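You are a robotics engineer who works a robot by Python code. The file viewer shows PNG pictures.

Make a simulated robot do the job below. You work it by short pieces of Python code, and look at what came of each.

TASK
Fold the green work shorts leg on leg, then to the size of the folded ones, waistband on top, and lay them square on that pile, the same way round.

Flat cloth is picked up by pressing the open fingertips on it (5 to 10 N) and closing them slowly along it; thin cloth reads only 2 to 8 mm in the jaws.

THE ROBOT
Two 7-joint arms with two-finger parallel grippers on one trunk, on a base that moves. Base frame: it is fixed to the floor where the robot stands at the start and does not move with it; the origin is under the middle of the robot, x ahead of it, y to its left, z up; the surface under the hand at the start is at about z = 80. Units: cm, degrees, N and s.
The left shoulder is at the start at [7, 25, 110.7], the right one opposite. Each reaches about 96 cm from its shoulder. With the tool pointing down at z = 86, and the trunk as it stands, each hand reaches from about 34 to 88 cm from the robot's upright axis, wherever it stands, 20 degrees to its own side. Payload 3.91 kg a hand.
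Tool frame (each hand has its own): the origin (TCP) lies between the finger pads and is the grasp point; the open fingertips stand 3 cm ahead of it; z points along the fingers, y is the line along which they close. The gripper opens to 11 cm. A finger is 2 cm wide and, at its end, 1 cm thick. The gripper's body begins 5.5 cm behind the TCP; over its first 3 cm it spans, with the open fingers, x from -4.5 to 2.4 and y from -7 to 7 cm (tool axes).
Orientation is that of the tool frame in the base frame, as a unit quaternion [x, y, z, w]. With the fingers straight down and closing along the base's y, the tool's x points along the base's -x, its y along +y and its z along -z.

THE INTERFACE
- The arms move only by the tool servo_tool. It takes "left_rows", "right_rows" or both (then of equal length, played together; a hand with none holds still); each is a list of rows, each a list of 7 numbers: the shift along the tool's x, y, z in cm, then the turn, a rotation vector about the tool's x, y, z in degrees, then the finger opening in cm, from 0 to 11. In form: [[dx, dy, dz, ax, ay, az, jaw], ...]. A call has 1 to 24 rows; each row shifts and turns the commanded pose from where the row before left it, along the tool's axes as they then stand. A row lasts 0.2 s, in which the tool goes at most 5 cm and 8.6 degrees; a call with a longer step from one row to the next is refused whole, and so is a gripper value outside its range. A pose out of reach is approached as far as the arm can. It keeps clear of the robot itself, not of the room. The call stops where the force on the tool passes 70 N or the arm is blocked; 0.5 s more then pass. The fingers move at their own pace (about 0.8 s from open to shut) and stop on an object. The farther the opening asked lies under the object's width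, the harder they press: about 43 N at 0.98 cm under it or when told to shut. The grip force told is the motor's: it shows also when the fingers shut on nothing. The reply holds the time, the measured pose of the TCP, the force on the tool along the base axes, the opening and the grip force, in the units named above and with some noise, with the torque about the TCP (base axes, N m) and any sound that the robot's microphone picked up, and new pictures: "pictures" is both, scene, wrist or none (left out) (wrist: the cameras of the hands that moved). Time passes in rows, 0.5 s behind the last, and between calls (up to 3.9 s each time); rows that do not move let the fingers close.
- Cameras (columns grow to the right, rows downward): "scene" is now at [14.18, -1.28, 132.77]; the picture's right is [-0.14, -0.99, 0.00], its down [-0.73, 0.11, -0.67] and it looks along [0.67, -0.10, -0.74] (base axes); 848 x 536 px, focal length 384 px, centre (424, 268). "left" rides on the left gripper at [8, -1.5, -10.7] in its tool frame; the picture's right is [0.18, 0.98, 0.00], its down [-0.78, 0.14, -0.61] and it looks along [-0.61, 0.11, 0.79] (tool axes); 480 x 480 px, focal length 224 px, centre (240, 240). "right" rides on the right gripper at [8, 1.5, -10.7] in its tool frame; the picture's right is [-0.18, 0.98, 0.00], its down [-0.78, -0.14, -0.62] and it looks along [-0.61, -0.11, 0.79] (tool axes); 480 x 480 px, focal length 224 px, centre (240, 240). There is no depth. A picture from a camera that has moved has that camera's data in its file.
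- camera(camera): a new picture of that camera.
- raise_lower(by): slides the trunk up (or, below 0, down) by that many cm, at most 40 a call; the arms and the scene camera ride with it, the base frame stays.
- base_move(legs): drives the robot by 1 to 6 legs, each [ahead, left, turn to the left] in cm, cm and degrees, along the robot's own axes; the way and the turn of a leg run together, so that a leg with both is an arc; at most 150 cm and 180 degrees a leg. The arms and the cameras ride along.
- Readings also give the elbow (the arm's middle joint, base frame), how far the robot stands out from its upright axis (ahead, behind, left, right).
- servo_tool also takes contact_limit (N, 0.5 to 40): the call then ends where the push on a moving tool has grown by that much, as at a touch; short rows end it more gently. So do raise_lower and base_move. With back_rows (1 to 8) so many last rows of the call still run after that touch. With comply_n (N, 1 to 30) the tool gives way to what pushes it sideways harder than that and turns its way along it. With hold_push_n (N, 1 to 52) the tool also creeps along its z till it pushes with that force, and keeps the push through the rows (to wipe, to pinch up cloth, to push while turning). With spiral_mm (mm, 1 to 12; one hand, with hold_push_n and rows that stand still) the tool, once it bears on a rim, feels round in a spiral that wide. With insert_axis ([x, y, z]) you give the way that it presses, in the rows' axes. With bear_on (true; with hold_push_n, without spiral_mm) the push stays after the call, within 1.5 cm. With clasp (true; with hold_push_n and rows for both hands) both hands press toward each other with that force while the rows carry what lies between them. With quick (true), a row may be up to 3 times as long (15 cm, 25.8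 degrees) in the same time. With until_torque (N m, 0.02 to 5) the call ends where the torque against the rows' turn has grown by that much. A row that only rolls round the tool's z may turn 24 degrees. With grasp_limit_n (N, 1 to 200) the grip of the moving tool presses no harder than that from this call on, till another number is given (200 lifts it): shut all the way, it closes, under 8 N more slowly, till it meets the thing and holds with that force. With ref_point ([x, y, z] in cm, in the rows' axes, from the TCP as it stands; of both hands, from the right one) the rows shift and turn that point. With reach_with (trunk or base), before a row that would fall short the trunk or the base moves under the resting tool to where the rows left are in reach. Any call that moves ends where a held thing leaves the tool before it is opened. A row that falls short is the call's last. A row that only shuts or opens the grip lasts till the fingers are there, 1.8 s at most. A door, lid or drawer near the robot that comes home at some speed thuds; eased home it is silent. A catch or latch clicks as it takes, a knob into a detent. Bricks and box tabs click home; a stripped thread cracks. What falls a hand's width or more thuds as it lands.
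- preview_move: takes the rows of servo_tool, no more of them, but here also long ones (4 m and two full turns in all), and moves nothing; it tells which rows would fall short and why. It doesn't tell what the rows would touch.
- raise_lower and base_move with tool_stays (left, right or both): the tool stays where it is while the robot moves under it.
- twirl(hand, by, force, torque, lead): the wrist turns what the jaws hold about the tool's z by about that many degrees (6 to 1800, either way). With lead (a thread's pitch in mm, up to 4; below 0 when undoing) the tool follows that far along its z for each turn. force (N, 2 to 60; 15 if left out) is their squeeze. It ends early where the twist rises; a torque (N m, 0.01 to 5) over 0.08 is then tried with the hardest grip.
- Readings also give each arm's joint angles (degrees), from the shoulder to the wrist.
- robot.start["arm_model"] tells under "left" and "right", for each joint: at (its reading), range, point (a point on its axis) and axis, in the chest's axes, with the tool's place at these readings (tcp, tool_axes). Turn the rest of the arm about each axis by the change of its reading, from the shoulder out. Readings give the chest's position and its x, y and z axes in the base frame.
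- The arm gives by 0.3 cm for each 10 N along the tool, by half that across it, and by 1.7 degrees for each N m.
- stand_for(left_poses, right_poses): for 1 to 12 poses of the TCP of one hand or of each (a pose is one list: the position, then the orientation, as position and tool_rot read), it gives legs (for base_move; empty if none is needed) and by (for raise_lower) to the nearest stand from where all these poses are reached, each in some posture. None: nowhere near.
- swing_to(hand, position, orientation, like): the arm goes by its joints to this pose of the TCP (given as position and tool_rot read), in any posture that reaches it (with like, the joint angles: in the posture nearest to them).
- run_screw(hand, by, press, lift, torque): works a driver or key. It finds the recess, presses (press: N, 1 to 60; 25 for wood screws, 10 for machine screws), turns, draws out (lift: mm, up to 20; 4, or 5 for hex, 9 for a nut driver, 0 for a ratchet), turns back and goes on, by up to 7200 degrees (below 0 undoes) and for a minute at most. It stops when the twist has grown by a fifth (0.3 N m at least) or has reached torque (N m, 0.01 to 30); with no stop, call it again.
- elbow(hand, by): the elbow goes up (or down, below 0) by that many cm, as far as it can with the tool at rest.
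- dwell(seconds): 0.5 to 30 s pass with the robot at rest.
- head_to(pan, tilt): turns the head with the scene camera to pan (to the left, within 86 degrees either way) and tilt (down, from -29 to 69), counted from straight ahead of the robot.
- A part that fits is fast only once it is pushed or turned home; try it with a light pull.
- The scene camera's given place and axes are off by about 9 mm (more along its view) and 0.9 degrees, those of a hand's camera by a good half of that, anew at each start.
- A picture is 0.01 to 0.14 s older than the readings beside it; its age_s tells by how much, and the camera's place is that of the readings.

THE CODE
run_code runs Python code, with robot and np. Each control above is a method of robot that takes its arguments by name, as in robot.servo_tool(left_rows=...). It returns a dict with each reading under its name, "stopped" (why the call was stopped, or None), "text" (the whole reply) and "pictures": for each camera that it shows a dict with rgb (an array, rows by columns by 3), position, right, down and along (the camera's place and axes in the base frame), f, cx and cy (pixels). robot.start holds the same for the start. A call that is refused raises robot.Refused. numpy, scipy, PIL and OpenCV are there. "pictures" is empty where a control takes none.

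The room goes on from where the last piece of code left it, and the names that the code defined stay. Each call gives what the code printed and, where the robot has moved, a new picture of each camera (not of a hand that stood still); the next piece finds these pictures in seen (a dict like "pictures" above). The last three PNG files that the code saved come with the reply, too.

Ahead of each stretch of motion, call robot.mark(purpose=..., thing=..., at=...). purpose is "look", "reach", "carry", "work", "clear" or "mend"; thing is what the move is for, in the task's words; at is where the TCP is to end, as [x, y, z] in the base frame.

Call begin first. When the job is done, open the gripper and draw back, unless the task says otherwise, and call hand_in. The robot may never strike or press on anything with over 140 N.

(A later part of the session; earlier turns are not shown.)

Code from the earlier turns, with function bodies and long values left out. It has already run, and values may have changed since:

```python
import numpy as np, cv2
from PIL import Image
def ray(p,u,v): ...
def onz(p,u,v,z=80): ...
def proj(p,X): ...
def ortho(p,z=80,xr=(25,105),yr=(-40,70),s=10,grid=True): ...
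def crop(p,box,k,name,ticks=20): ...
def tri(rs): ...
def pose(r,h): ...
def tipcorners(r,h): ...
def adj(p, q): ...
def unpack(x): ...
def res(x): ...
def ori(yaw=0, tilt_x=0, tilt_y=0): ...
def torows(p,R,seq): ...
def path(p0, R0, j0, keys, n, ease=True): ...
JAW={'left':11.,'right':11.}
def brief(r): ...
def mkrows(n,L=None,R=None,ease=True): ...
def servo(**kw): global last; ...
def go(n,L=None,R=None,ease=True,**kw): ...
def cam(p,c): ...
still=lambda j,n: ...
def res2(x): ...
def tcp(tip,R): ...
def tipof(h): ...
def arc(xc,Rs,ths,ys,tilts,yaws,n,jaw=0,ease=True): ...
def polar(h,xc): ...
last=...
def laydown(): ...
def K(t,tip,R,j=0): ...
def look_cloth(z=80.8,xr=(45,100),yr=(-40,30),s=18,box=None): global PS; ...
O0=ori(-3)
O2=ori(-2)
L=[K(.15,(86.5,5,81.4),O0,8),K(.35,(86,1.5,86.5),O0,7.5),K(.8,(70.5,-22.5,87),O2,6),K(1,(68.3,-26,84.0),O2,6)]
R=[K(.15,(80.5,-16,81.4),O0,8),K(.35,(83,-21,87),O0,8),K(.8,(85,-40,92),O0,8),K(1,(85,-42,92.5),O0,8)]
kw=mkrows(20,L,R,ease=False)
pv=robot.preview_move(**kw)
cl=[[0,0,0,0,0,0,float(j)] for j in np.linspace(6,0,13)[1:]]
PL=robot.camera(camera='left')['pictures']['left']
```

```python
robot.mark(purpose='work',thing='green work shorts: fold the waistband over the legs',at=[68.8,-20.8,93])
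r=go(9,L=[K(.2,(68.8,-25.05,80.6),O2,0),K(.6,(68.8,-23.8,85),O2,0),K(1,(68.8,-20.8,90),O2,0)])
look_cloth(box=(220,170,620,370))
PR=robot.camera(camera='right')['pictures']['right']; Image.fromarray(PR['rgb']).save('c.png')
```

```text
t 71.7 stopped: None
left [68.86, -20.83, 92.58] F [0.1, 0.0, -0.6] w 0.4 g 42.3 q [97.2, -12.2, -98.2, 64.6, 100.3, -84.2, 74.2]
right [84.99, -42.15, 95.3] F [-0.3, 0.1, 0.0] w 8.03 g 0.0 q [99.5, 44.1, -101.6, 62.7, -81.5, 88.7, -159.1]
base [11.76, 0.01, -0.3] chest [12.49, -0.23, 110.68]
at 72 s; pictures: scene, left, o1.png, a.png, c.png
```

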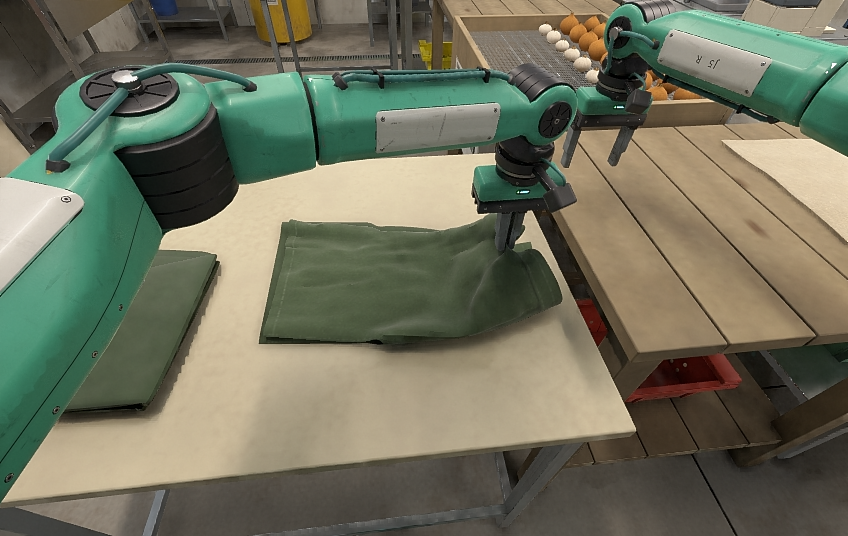

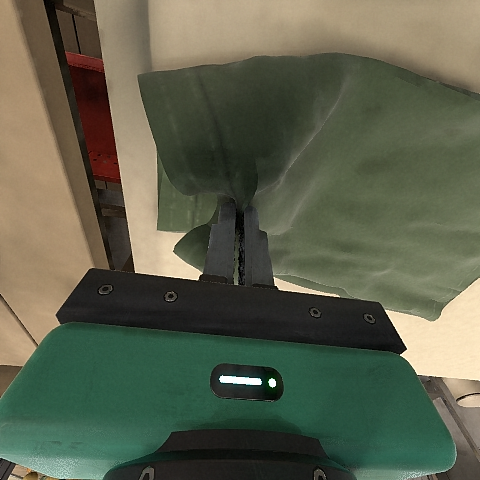

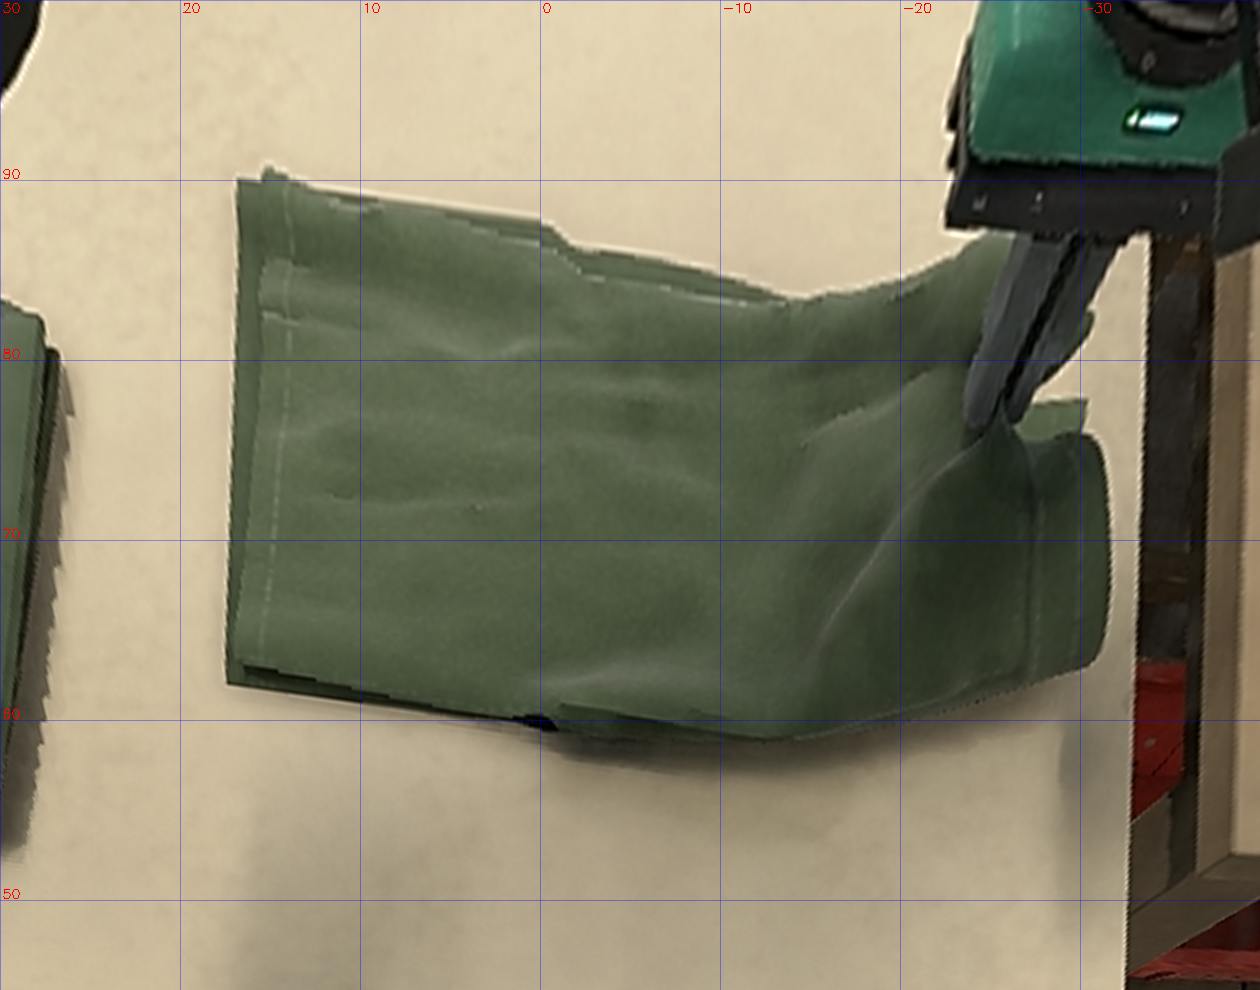

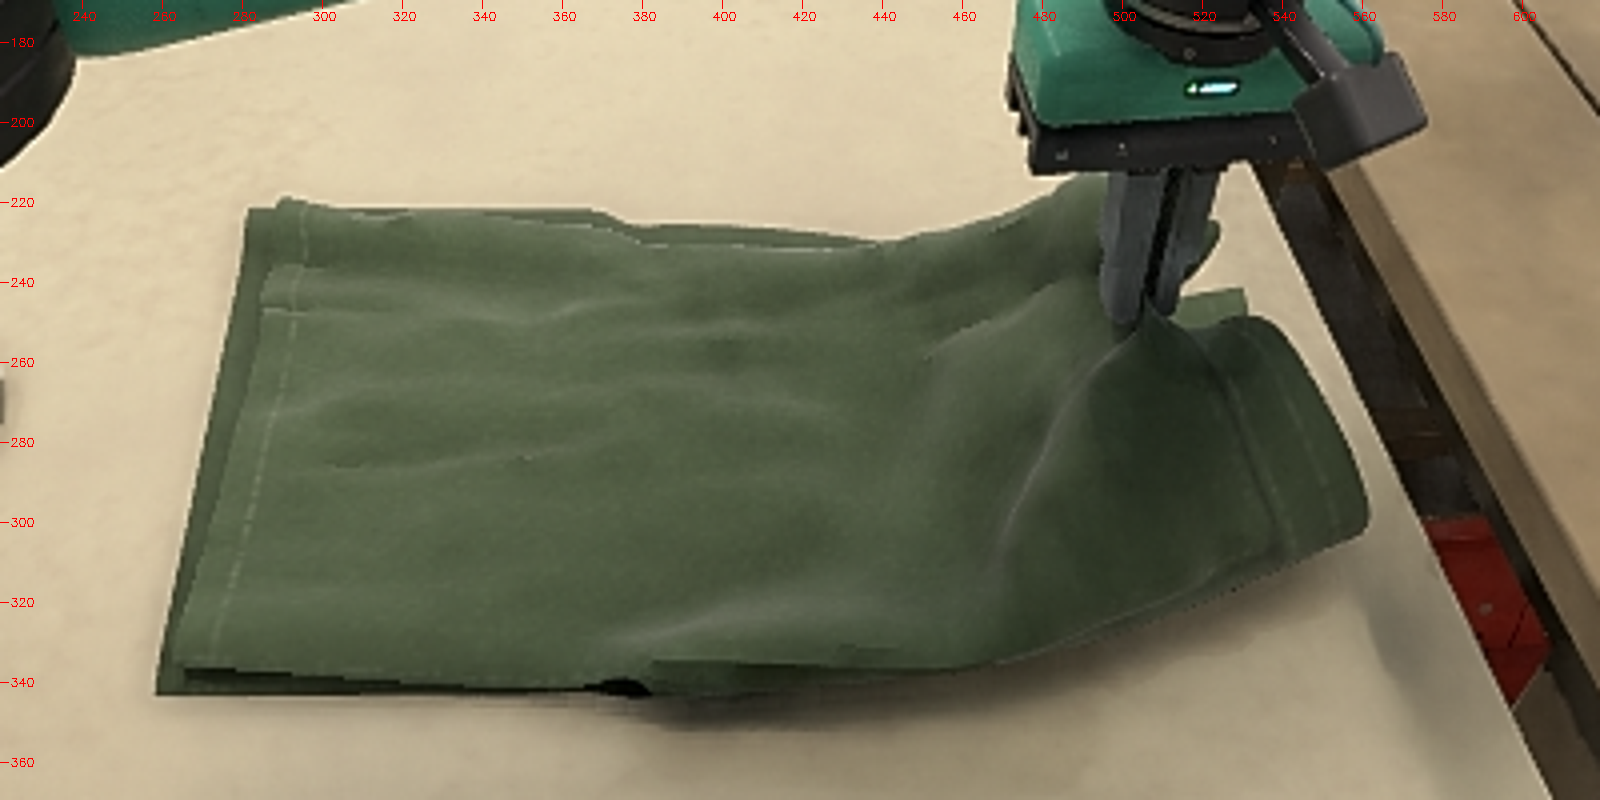

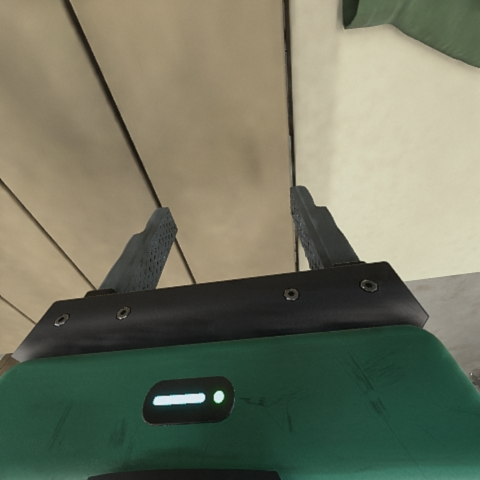

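```python
robot.mark(purpose='mend',thing='waistband of the green work shorts: lay back and grip all layers',at=[68.8,-27,84.8])
O3=ori(-2,tilt_y=4)
L=[K(.25,(68.8,-22.6,85),O2,0),K(.5,(68.8,-22.8,81.3),O2,0),K(.56,(68.8,-23.3,81.3),O2,1.6),K(.92,(68.8,-26.6,81.4),O3,8.3),K(1,(68.8,-26.6,81.8),O3,8.3)]
kw=mkrows(16,L,ease=False)
for row in kw['left_rows'][:8]: row[6]=0
r=servo(**kw); print(tipof('left'))
look_cloth(box=(220,170,620,370))
PL=robot.camera(camera='left')['pictures']['left']
Image.fromarray(ortho(cam(PL,'left'),z=80.6,xr=(52,82),yr=(-38,-8),s=25)).save('c.png')
```

```text
t 75.1 stopped: None
left [68.75, -26.23, 84.37] F [0.0, 0.2, 0.1] w 7.45 g 0.0 q [82.0, -22.9, -90.3, 48.4, 81.7, -89.4, 69.3]
right [84.98, -42.12, 95.31] F [-0.1, -0.2, -0.2] w 8.03 g 0.0 q [99.5, 44.1, -101.6, 62.7, -81.5, 88.7, -159.0]
base [11.77, 0.01, -0.3] chest [12.47, -0.26, 110.69]
[ 68.74651095 -26.09799767  81.37290754]
at 75 s; pictures: scene, left, o1.png, a.png, c.png
```

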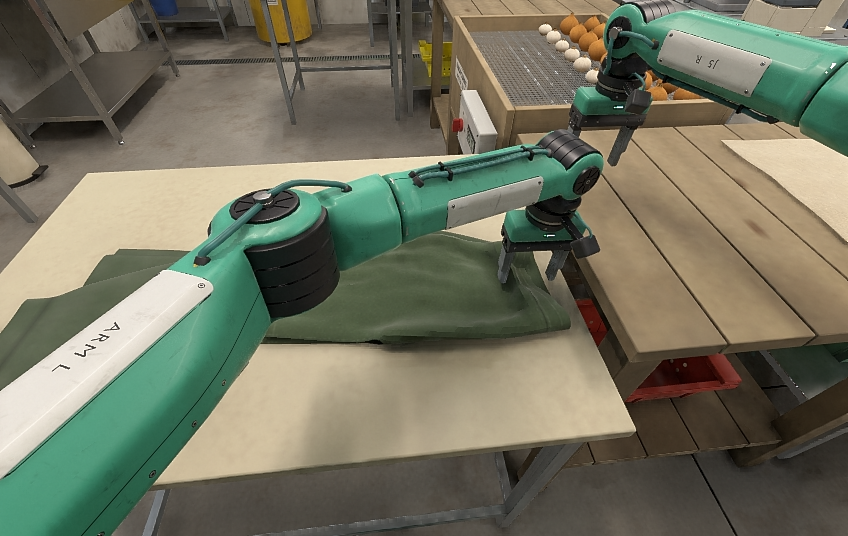

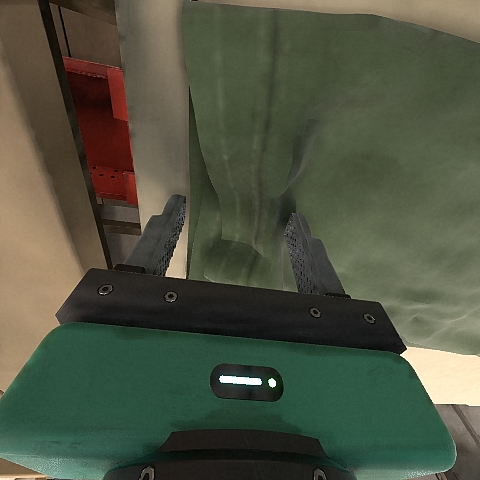

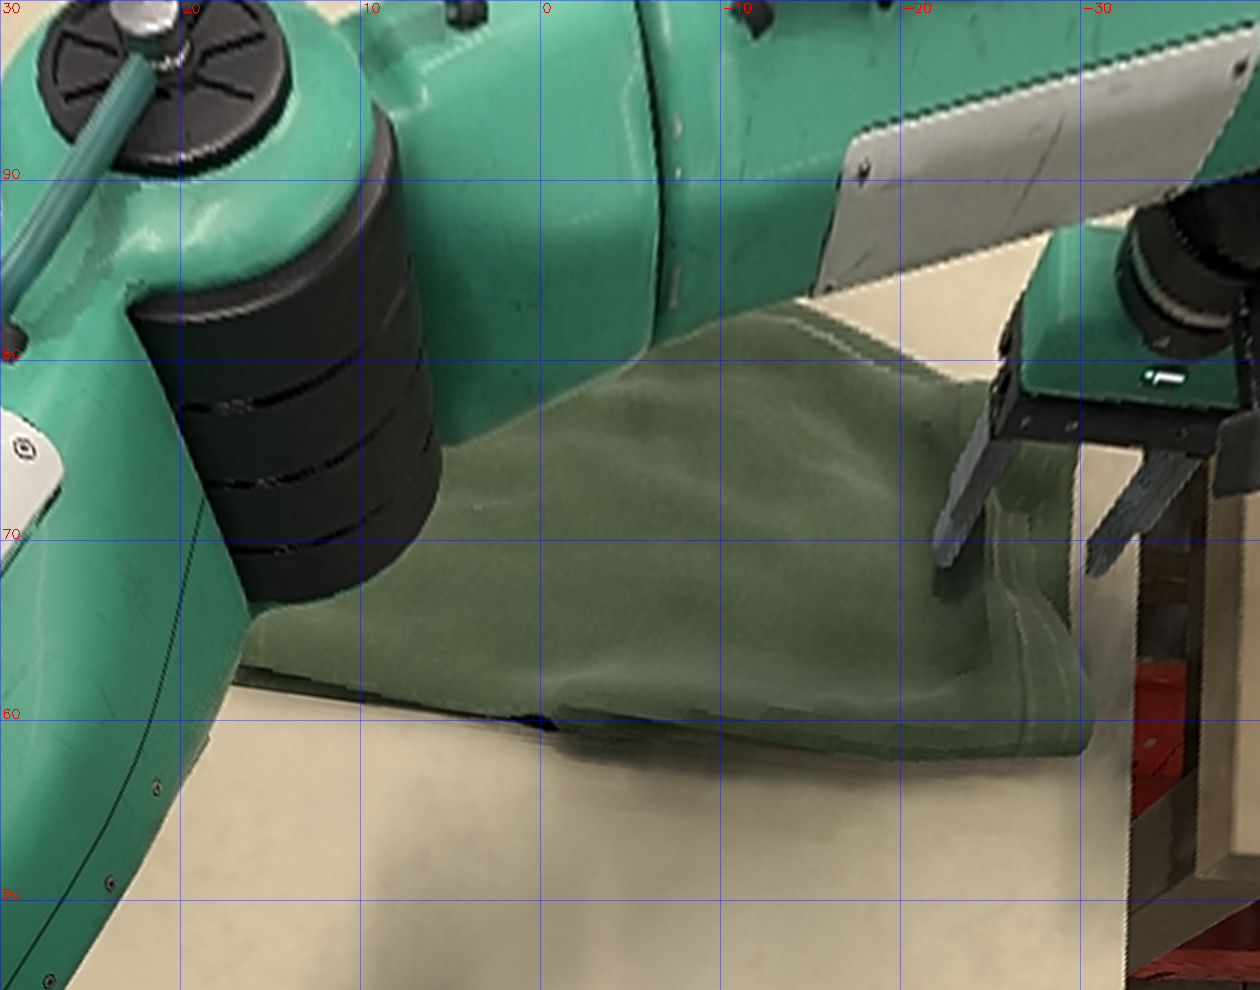

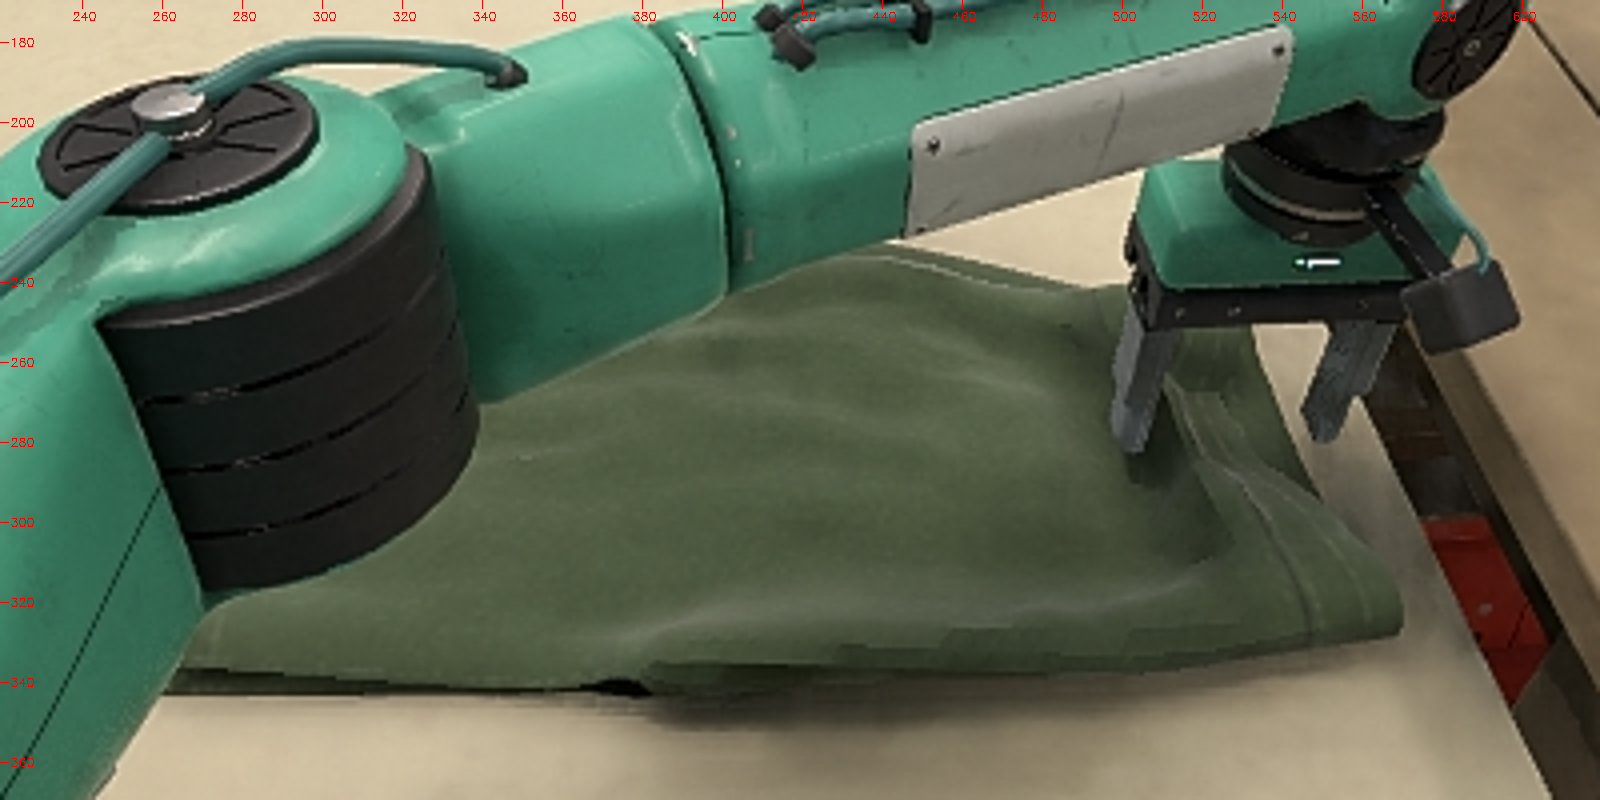

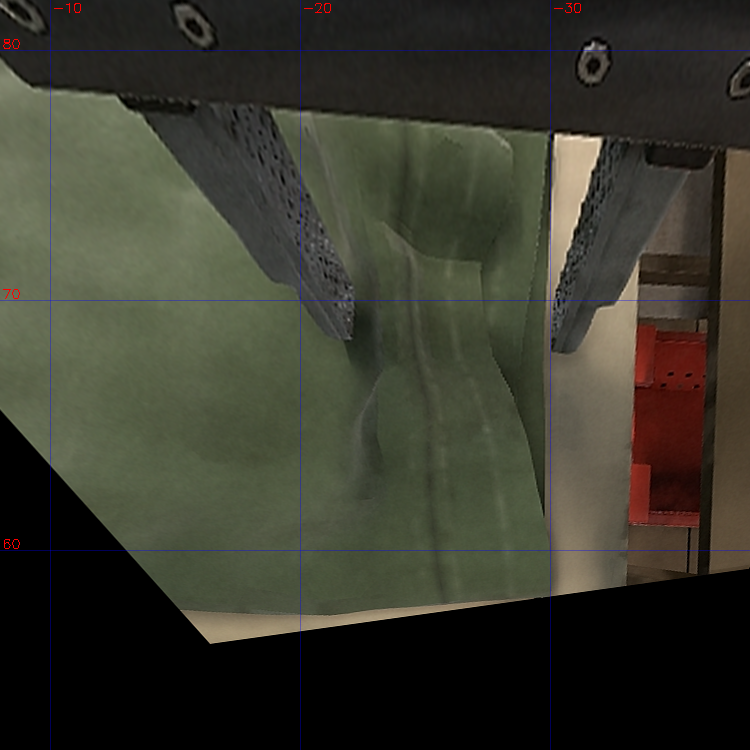

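```python
print(r['text'])
def sweep_seq(x,yin,zin,w0,dh,yaw=-2,n=12,tmax=14,wend=1.0,sgn=1):
    # inner pad edge fixed at (x,yin,zin); outer finger lies dh lower
    seq=[]
    for w in np.linspace(w0,wend,n+1):
        t=min(tmax,np.degrees(np.arcsin(dh/(w+.8)))); Ro=ori(yaw,tilt_y=t)
        ya=Ro.apply([0,1,0]); ya=ya*np.sign(ya[1])
        seq.append((tcp(np.array([x,yin,zin])-ya*w/2,Ro),Ro,float(w)))
    return seq
sq=sweep_seq(68.6,-22.4,80.2,7.2,.55)
print([(s[0].round(2),round(s[2],1)) for s in sq])
print(robot.preview_move(left_rows=torows(*pose(last,'left'),sq))['text'])
crop(PL,(130,130,350,300),6,'c.png')
```

```text
time_s: 75.1
left_position: [68.75, -26.23, 84.37]
left_tool_rot: [0.019, 1.0, 0.022, -0.001]
left_force: [0.0, 0.2, 0.1]
left_ft_torque: [-0.04, 0.0, 0.0]
left_width: 7.45
left_gripper_force: 0.0
left_joint angles: [82.0, -22.9, -90.3, 48.4, 81.7, -89.4, 69.3]
left_elbow: [54.69, 7.59, 105.72]
left hand out of reach, approached as far as the arm can: row 14 (row 14: joint 2 at its end (1 is at the shoulder); short by 0.5 cm and 1.0 degrees)
right_position: [84.98, -42.12, 95.31]
right_tool_rot: [0.027, 1.0, 0.003, -0.003]
right_force: [-0.1, -0.2, -0.2]
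right_ft_torque: [0.02, -0.01, 0.0]
right_width: 8.03
right_gripper_force: 0.0
right_joint angles: [99.5, 44.1, -101.6, 62.7, -81.5, 88.7, -159.0]
right_elbow: [48.67, -51.41, 115.31]
left joints allow a turn about the tool's z of: [240.0, -100.0]
trunk travel left (down, up): [-54.2, 39.8]
robot x, y, heading: [11.77, 0.01, -0.3]
stands out: [78.0, 29.0, 32.0, 59.0]
chest position: [12.47, -0.26, 110.69]
chest axes: [[1.0, 0.0, -0.0045], [0.0, 1.0, 0.0024], [0.0045, -0.0024, 1.0]]
head pan, tilt: [-8.3, 47.4]
[(array([ 68.47, -26.2 ,  82.95]), 7.2), (array([ 68.48, -25.95,  82.95]), 6.7), (array([ 68.49, -25.71,  82.95]), 6.2), (array([ 68.5 , -25.47,  82.95]), 5.7), (array([ 68.51, -25.23,  82.95]), 5.1), (array([ 68.52, -25.  ,  82.95]), 4.6), (array([ 68.53, -24.77,  82.95]), 4.1), (array([ 68.54, -24.55,  82.95]), 3.6), (array([ 68.55, -24.34,  82.95]), 3.1), (array([ 68.56, -24.15,  82.95]), 2.5), (array([ 68.56, -23.98,  82.95]), 2.0), (array([ 68.57, -23.85,  82.93]), 1.5), (array([ 68.58, -23.61,  82.99]), 1.0)]
left hand would fall short: row 1 (row 1: joint 2 at its end (1 is at the shoulder); short by 1.1 cm and 1.0 degrees; no clear posture reaches the last pose from here; it does with the base 10.0 cm ahead and 0.0 to the left; it does with the tool turned by [-15.0, 1.0, 0.0] degrees about the base axes; with reach_with the robot looks for a place from which the rows are in reach)
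at 75 s; pictures: scene, c.png
```

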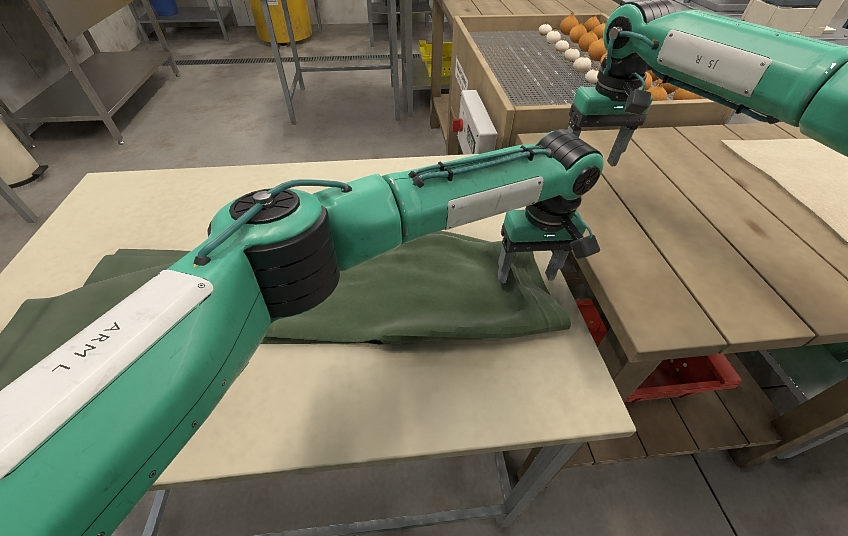

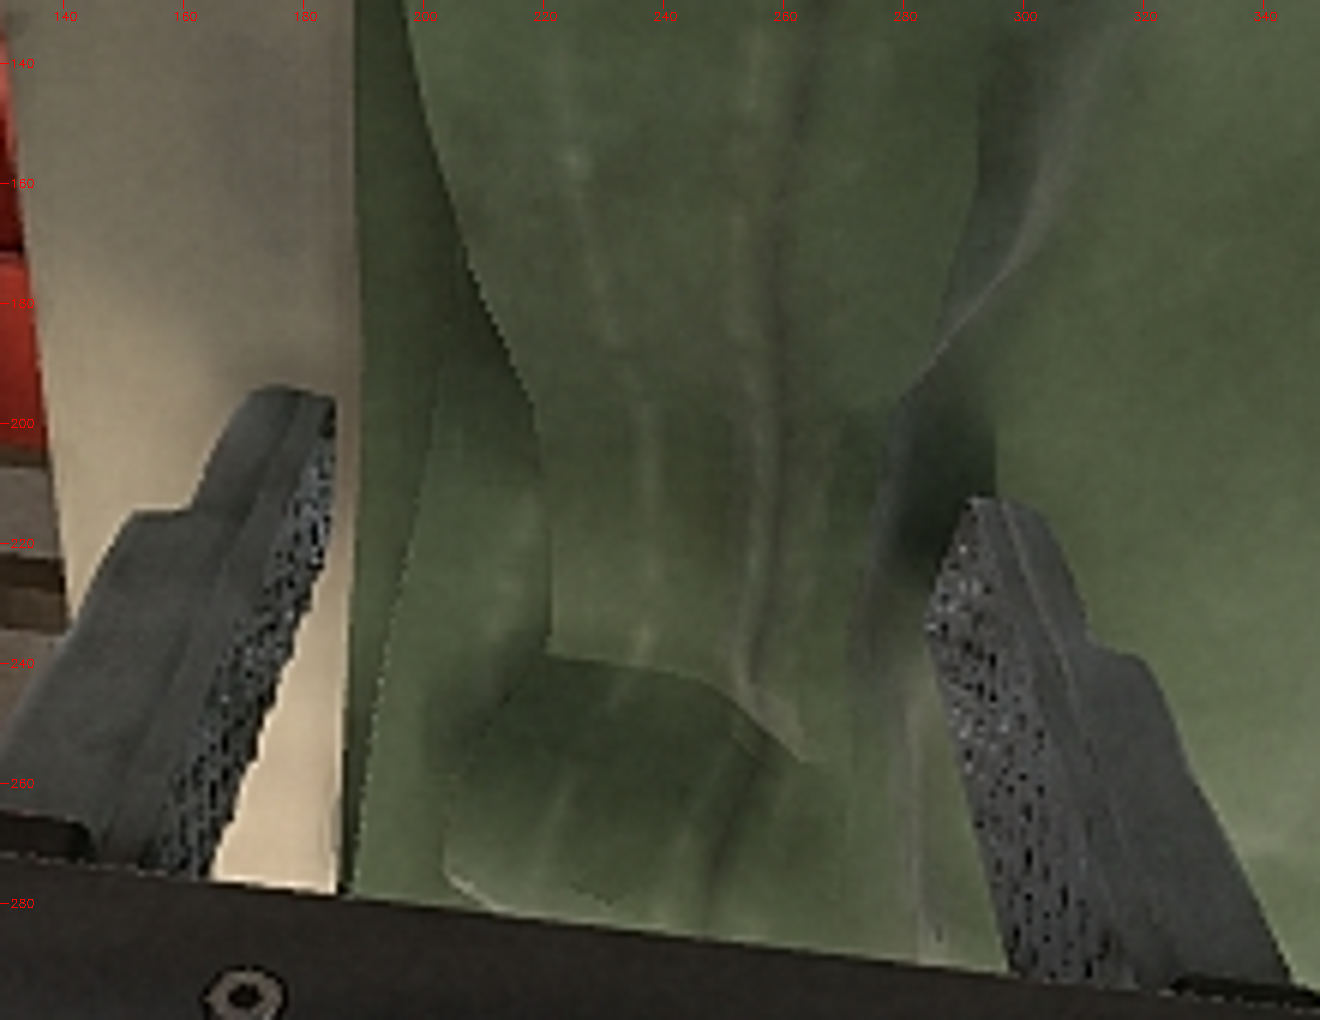

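```python
robot.mark(purpose='mend',thing='waistband of the green work shorts: grip all layers',at=[68.5,-26.2,83])
r=robot.base_move(legs=[[0,-6,0]],tool_stays='left'); last=r; brief(r)
JAW['left']=7.45
sq=sweep_seq(68.6,-22.4,80.9,7.5,.58)
r=go(2,L=[(1,sq[0][0],sq[0][1],7.5)])
r=servo(left_rows=still(7.5,9),hold_push_n=8)
print(r['left_ft_torque'],r.get('left_mean force'),tipof('left'),pose(last,'left')[1].apply([0,0,1]))
PL=robot.camera(camera='left')['pictures']['left']; crop(PL,(130,130,350,300),6,'c.png')
```

```text
t 76.8 stopped: None
left [68.81, -26.26, 84.32] F [-0.2, -0.1, 0.0] w 7.45 g 0.3 q [81.5, -12.3, -89.5, 63.2, 80.8, -90.5, 73.3]
right [85.0, -48.2, 95.27] F [-0.2, -0.2, 0.0] w 8.03 g 0.0 q [99.5, 44.1, -101.6, 62.7, -81.5, 88.7, -159.0]
base [11.88, -6.03, 0.0] chest [12.48, -6.34, 110.69]
t 77.4 stopped: None
left [68.42, -26.34, 83.67] F [0.1, -0.2, 0.4] w 7.45 g 0.1 q [81.2, -13.2, -90.3, 62.5, 80.5, -91.1, 73.6]
right [84.97, -48.13, 95.28] F [-0.2, 0.2, -0.1] w 8.03 g 0.1 q [99.5, 44.1, -101.6, 62.7, -81.5, 88.7, -159.1]
base [11.88, -6.0, 0.0] chest [12.49, -6.23, 110.7]
t 79.4 stopped: None
left [68.46, -26.26, 82.89] F [-0.2, 0.9, 8.0] w 7.45 g 0.1 q [80.4, -13.0, -90.5, 62.3, 79.9, -90.3, 73.4]
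right [84.94, -48.08, 95.31] F [-0.1, 0.3, -0.3] w 8.03 g 0.0 q [99.4, 44.0, -101.6, 62.5, -81.5, 88.7, -159.1]
base [11.88, -6.0, 0.0] chest [12.43, -6.16, 110.71]
[-0.24, 0.04, -0.02] [0.03, 0.54, 5.43] [ 68.45760433 -26.07993431  79.89540978] [-7.98557393e-04  6.00218953e-02 -9.98196741e-01]
at 79 s; pictures: scene, right, left, c.png
```

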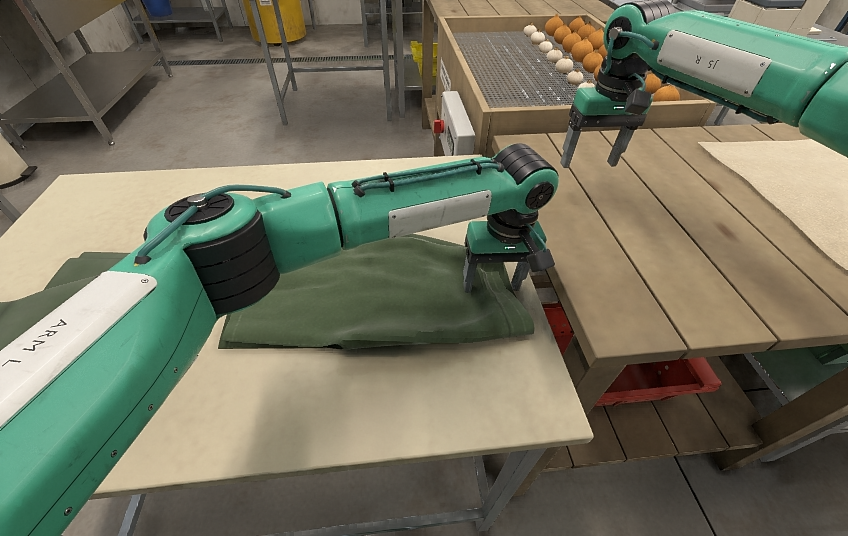

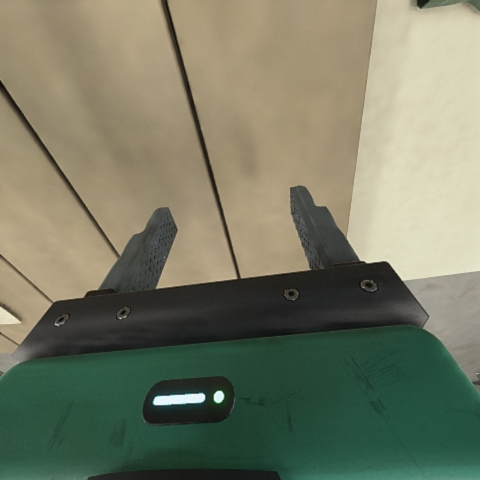

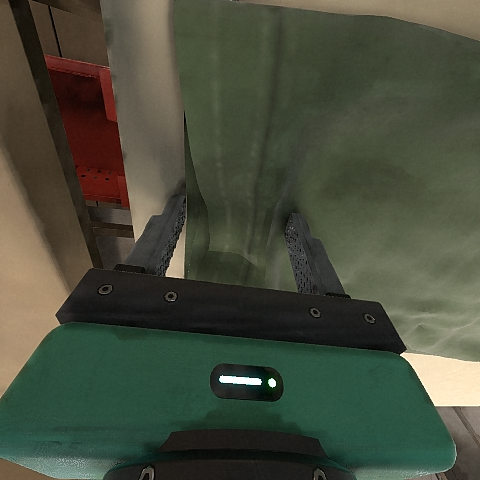

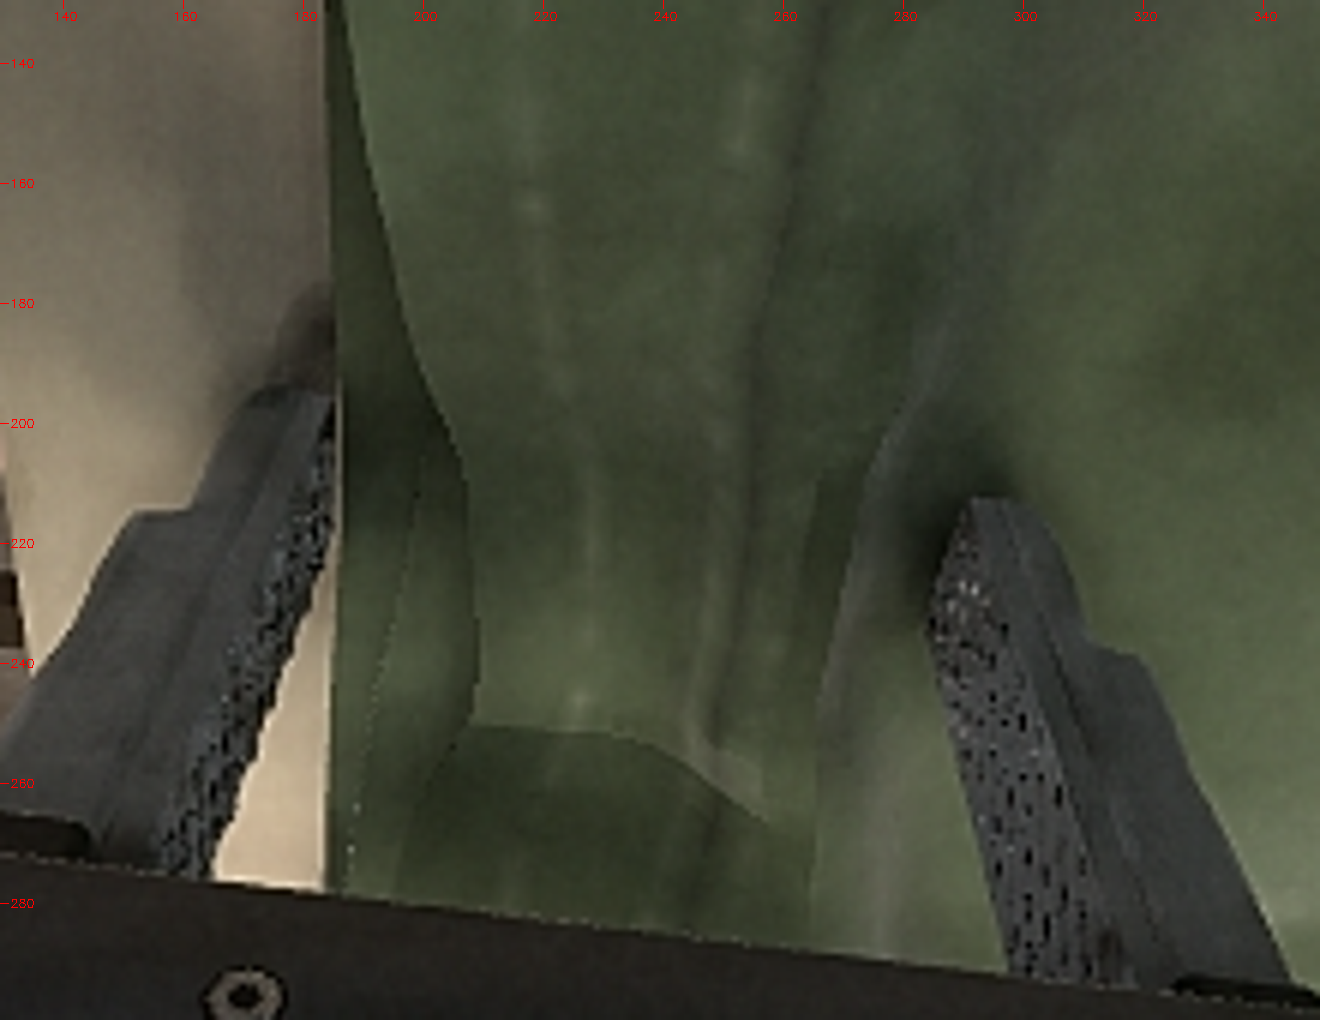

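```python
def sweep2(w0,dh0,dh1,n=13,wend=1.0,tmax=13,yaw=-2):
    seq=[]
    for i,w in enumerate(np.linspace(w0,wend,n+1)):
        dh=dh0+(dh1-dh0)*min(1,i/2)
        t=min(tmax,np.degrees(np.arcsin(dh/(w+.8)))); Ro=ori(yaw,tilt_y=t)
        ya=Ro.apply([0,1,0]); ya=ya*np.sign(ya[1])
        seq.append((tcp(np.array([0,0,-(dh0-dh)])-ya*w/2,Ro),Ro,float(w)))
    return torows(seq[0][0],seq[0][1],seq[1:])
rows=sweep2(7.5,.5,.45)
print(np.round(rows,2))
r=servo(left_rows=rows[:8],hold_push_n=8)
print(r['left_ft_torque'],r.get('left_mean force'),tipof('left'),pose(last,'left')[1].apply([0,0,1]))
PL=robot.camera(camera='left')['pictures']['left']; crop(PL,(130,130,350,300),6,'c.png')
look_cloth(box=(380,200,580,360))
```

```text
[[-0.    0.25  0.03 -0.04  0.    0.    7.  ]
 [-0.    0.25  0.03 -0.04  0.   -0.    6.5 ]
 [-0.    0.24  0.01 -0.26  0.01 -0.    6.  ]
 [-0.    0.23  0.01 -0.3   0.01  0.    5.5 ]
 [-0.    0.23  0.02 -0.35  0.01  0.    5.  ]
 [-0.    0.23  0.02 -0.42  0.01 -0.    4.5 ]
 [-0.    0.22  0.02 -0.51  0.02  0.    4.  ]
 [-0.    0.22  0.02 -0.63  0.02  0.    3.5 ]
 [-0.    0.21  0.02 -0.79  0.03 -0.    3.  ]
 [-0.    0.2   0.02 -1.04  0.04  0.    2.5 ]
 [-0.    0.18  0.03 -1.41  0.05  0.    2.  ]
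 [-0.    0.14  0.03 -2.03  0.07  0.    1.5 ]
 [-0.    0.16  0.02 -1.72  0.06  0.    1.  ]]
t 81.4 stopped: None
left [68.49, -24.5, 82.89] F [-0.1, -1.9, 7.5] w 3.5 g 1.1 q [80.7, -11.6, -91.0, 64.0, 79.9, -92.6, 74.0]
right [84.95, -48.11, 95.31] F [-0.1, 0.2, -0.1] w 8.03 g 0.0 q [99.4, 44.0, -101.6, 62.6, -81.5, 88.7, -159.1]
base [11.88, -6.0, 0.0] chest [12.44, -6.2, 110.71]
[-0.17, -0.01, -0.01] None [ 68.48342412 -24.18214784  79.9068931 ] [-0.00219196  0.10595072 -0.99436897]
at 81 s; pictures: scene, left, c.png, o1.png, a.png
```

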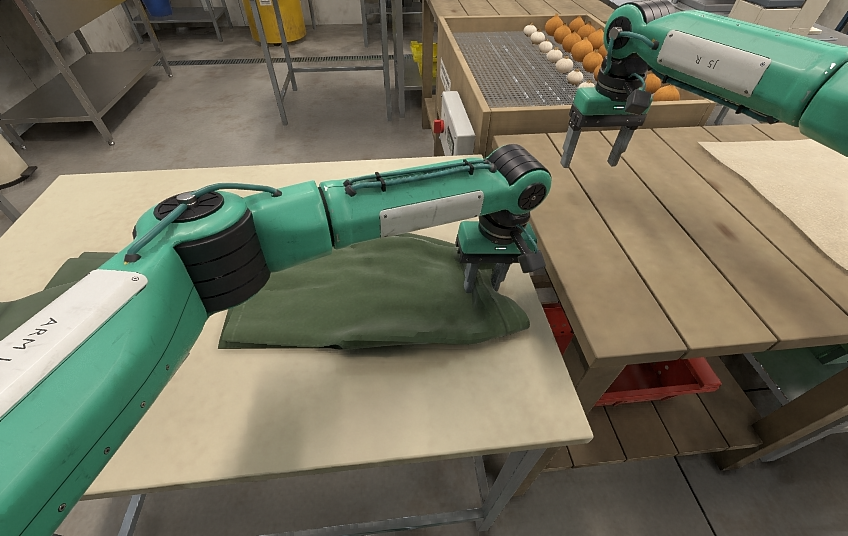

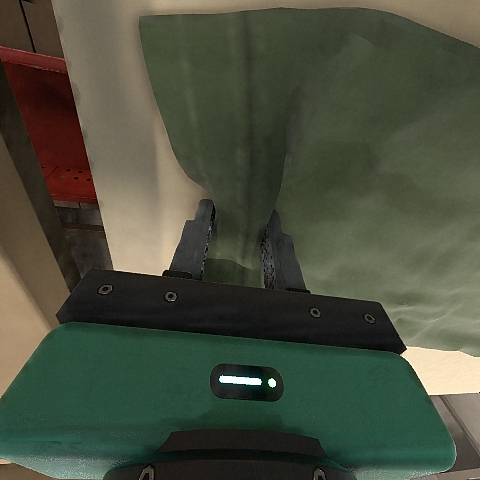

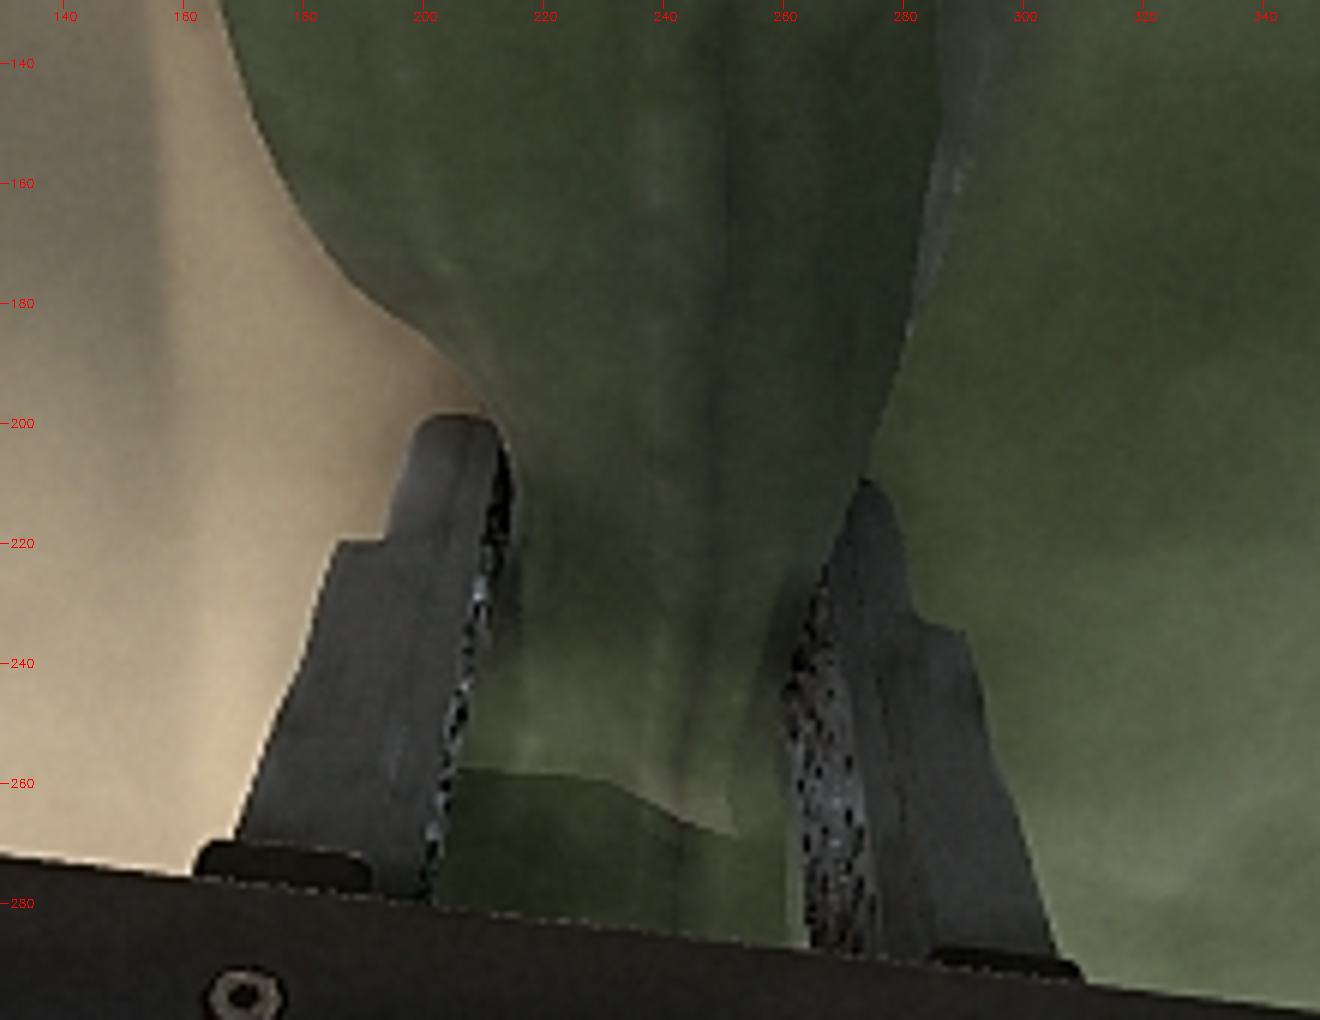

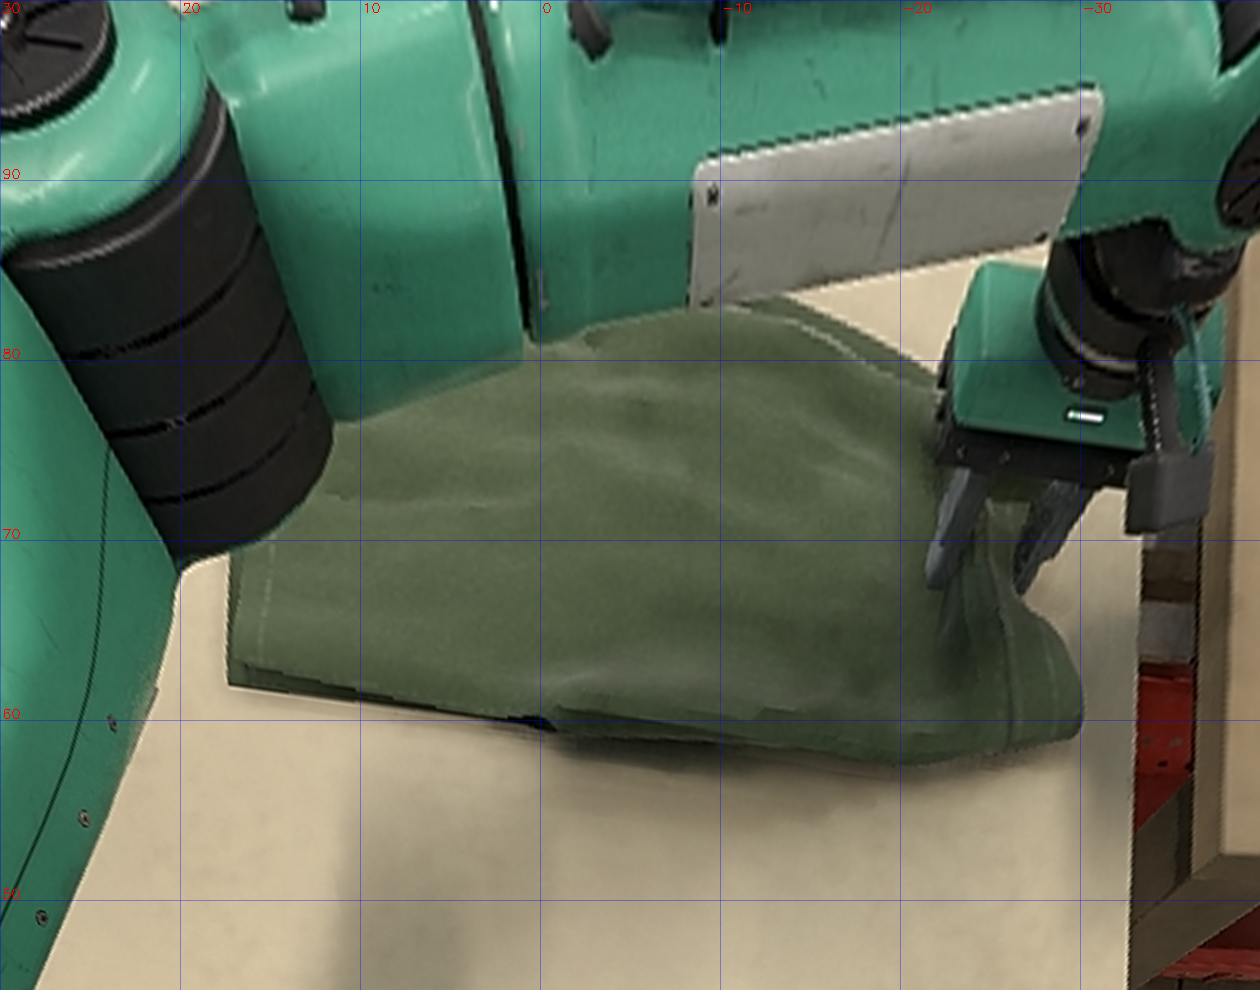

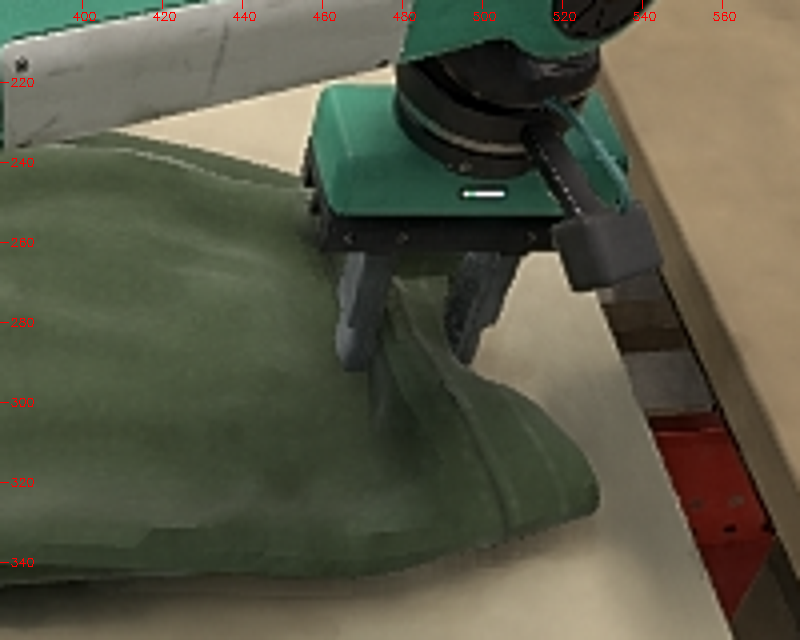

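```python
r=servo(left_rows=rows[8:]+[[0,.1,0,0,0,0,0]]+still(0,3),hold_push_n=7)
print(r['left_ft_torque'],r.get('left_mean force'),tipof('left'),pose(last,'left')[1].apply([0,0,1]))
PL=robot.camera(camera='left')['pictures']['left']; crop(PL,(130,130,350,300),6,'c.png')
```

```text
t 83.6 stopped: None
left [68.56, -23.41, 82.87] F [-0.7, -2.1, 7.2] w 0.93 g 43.2 q [81.6, -13.9, -93.1, 60.8, 80.0, -98.0, 73.2]
right [84.94, -48.1, 95.32] F [-0.3, 0.1, -0.1] w 8.03 g 0.1 q [99.4, 44.0, -101.6, 62.6, -81.5, 88.7, -159.1]
base [11.88, -6.0, 0.0] chest [12.43, -6.2, 110.71]
[0.01, 0.02, 0.02] [-0.73, -1.84, 6.41] [ 68.54740013 -22.71253697  79.95222918] [-0.00419996  0.23248768 -0.97259027]
at 84 s; pictures: scene, left, c.png
```

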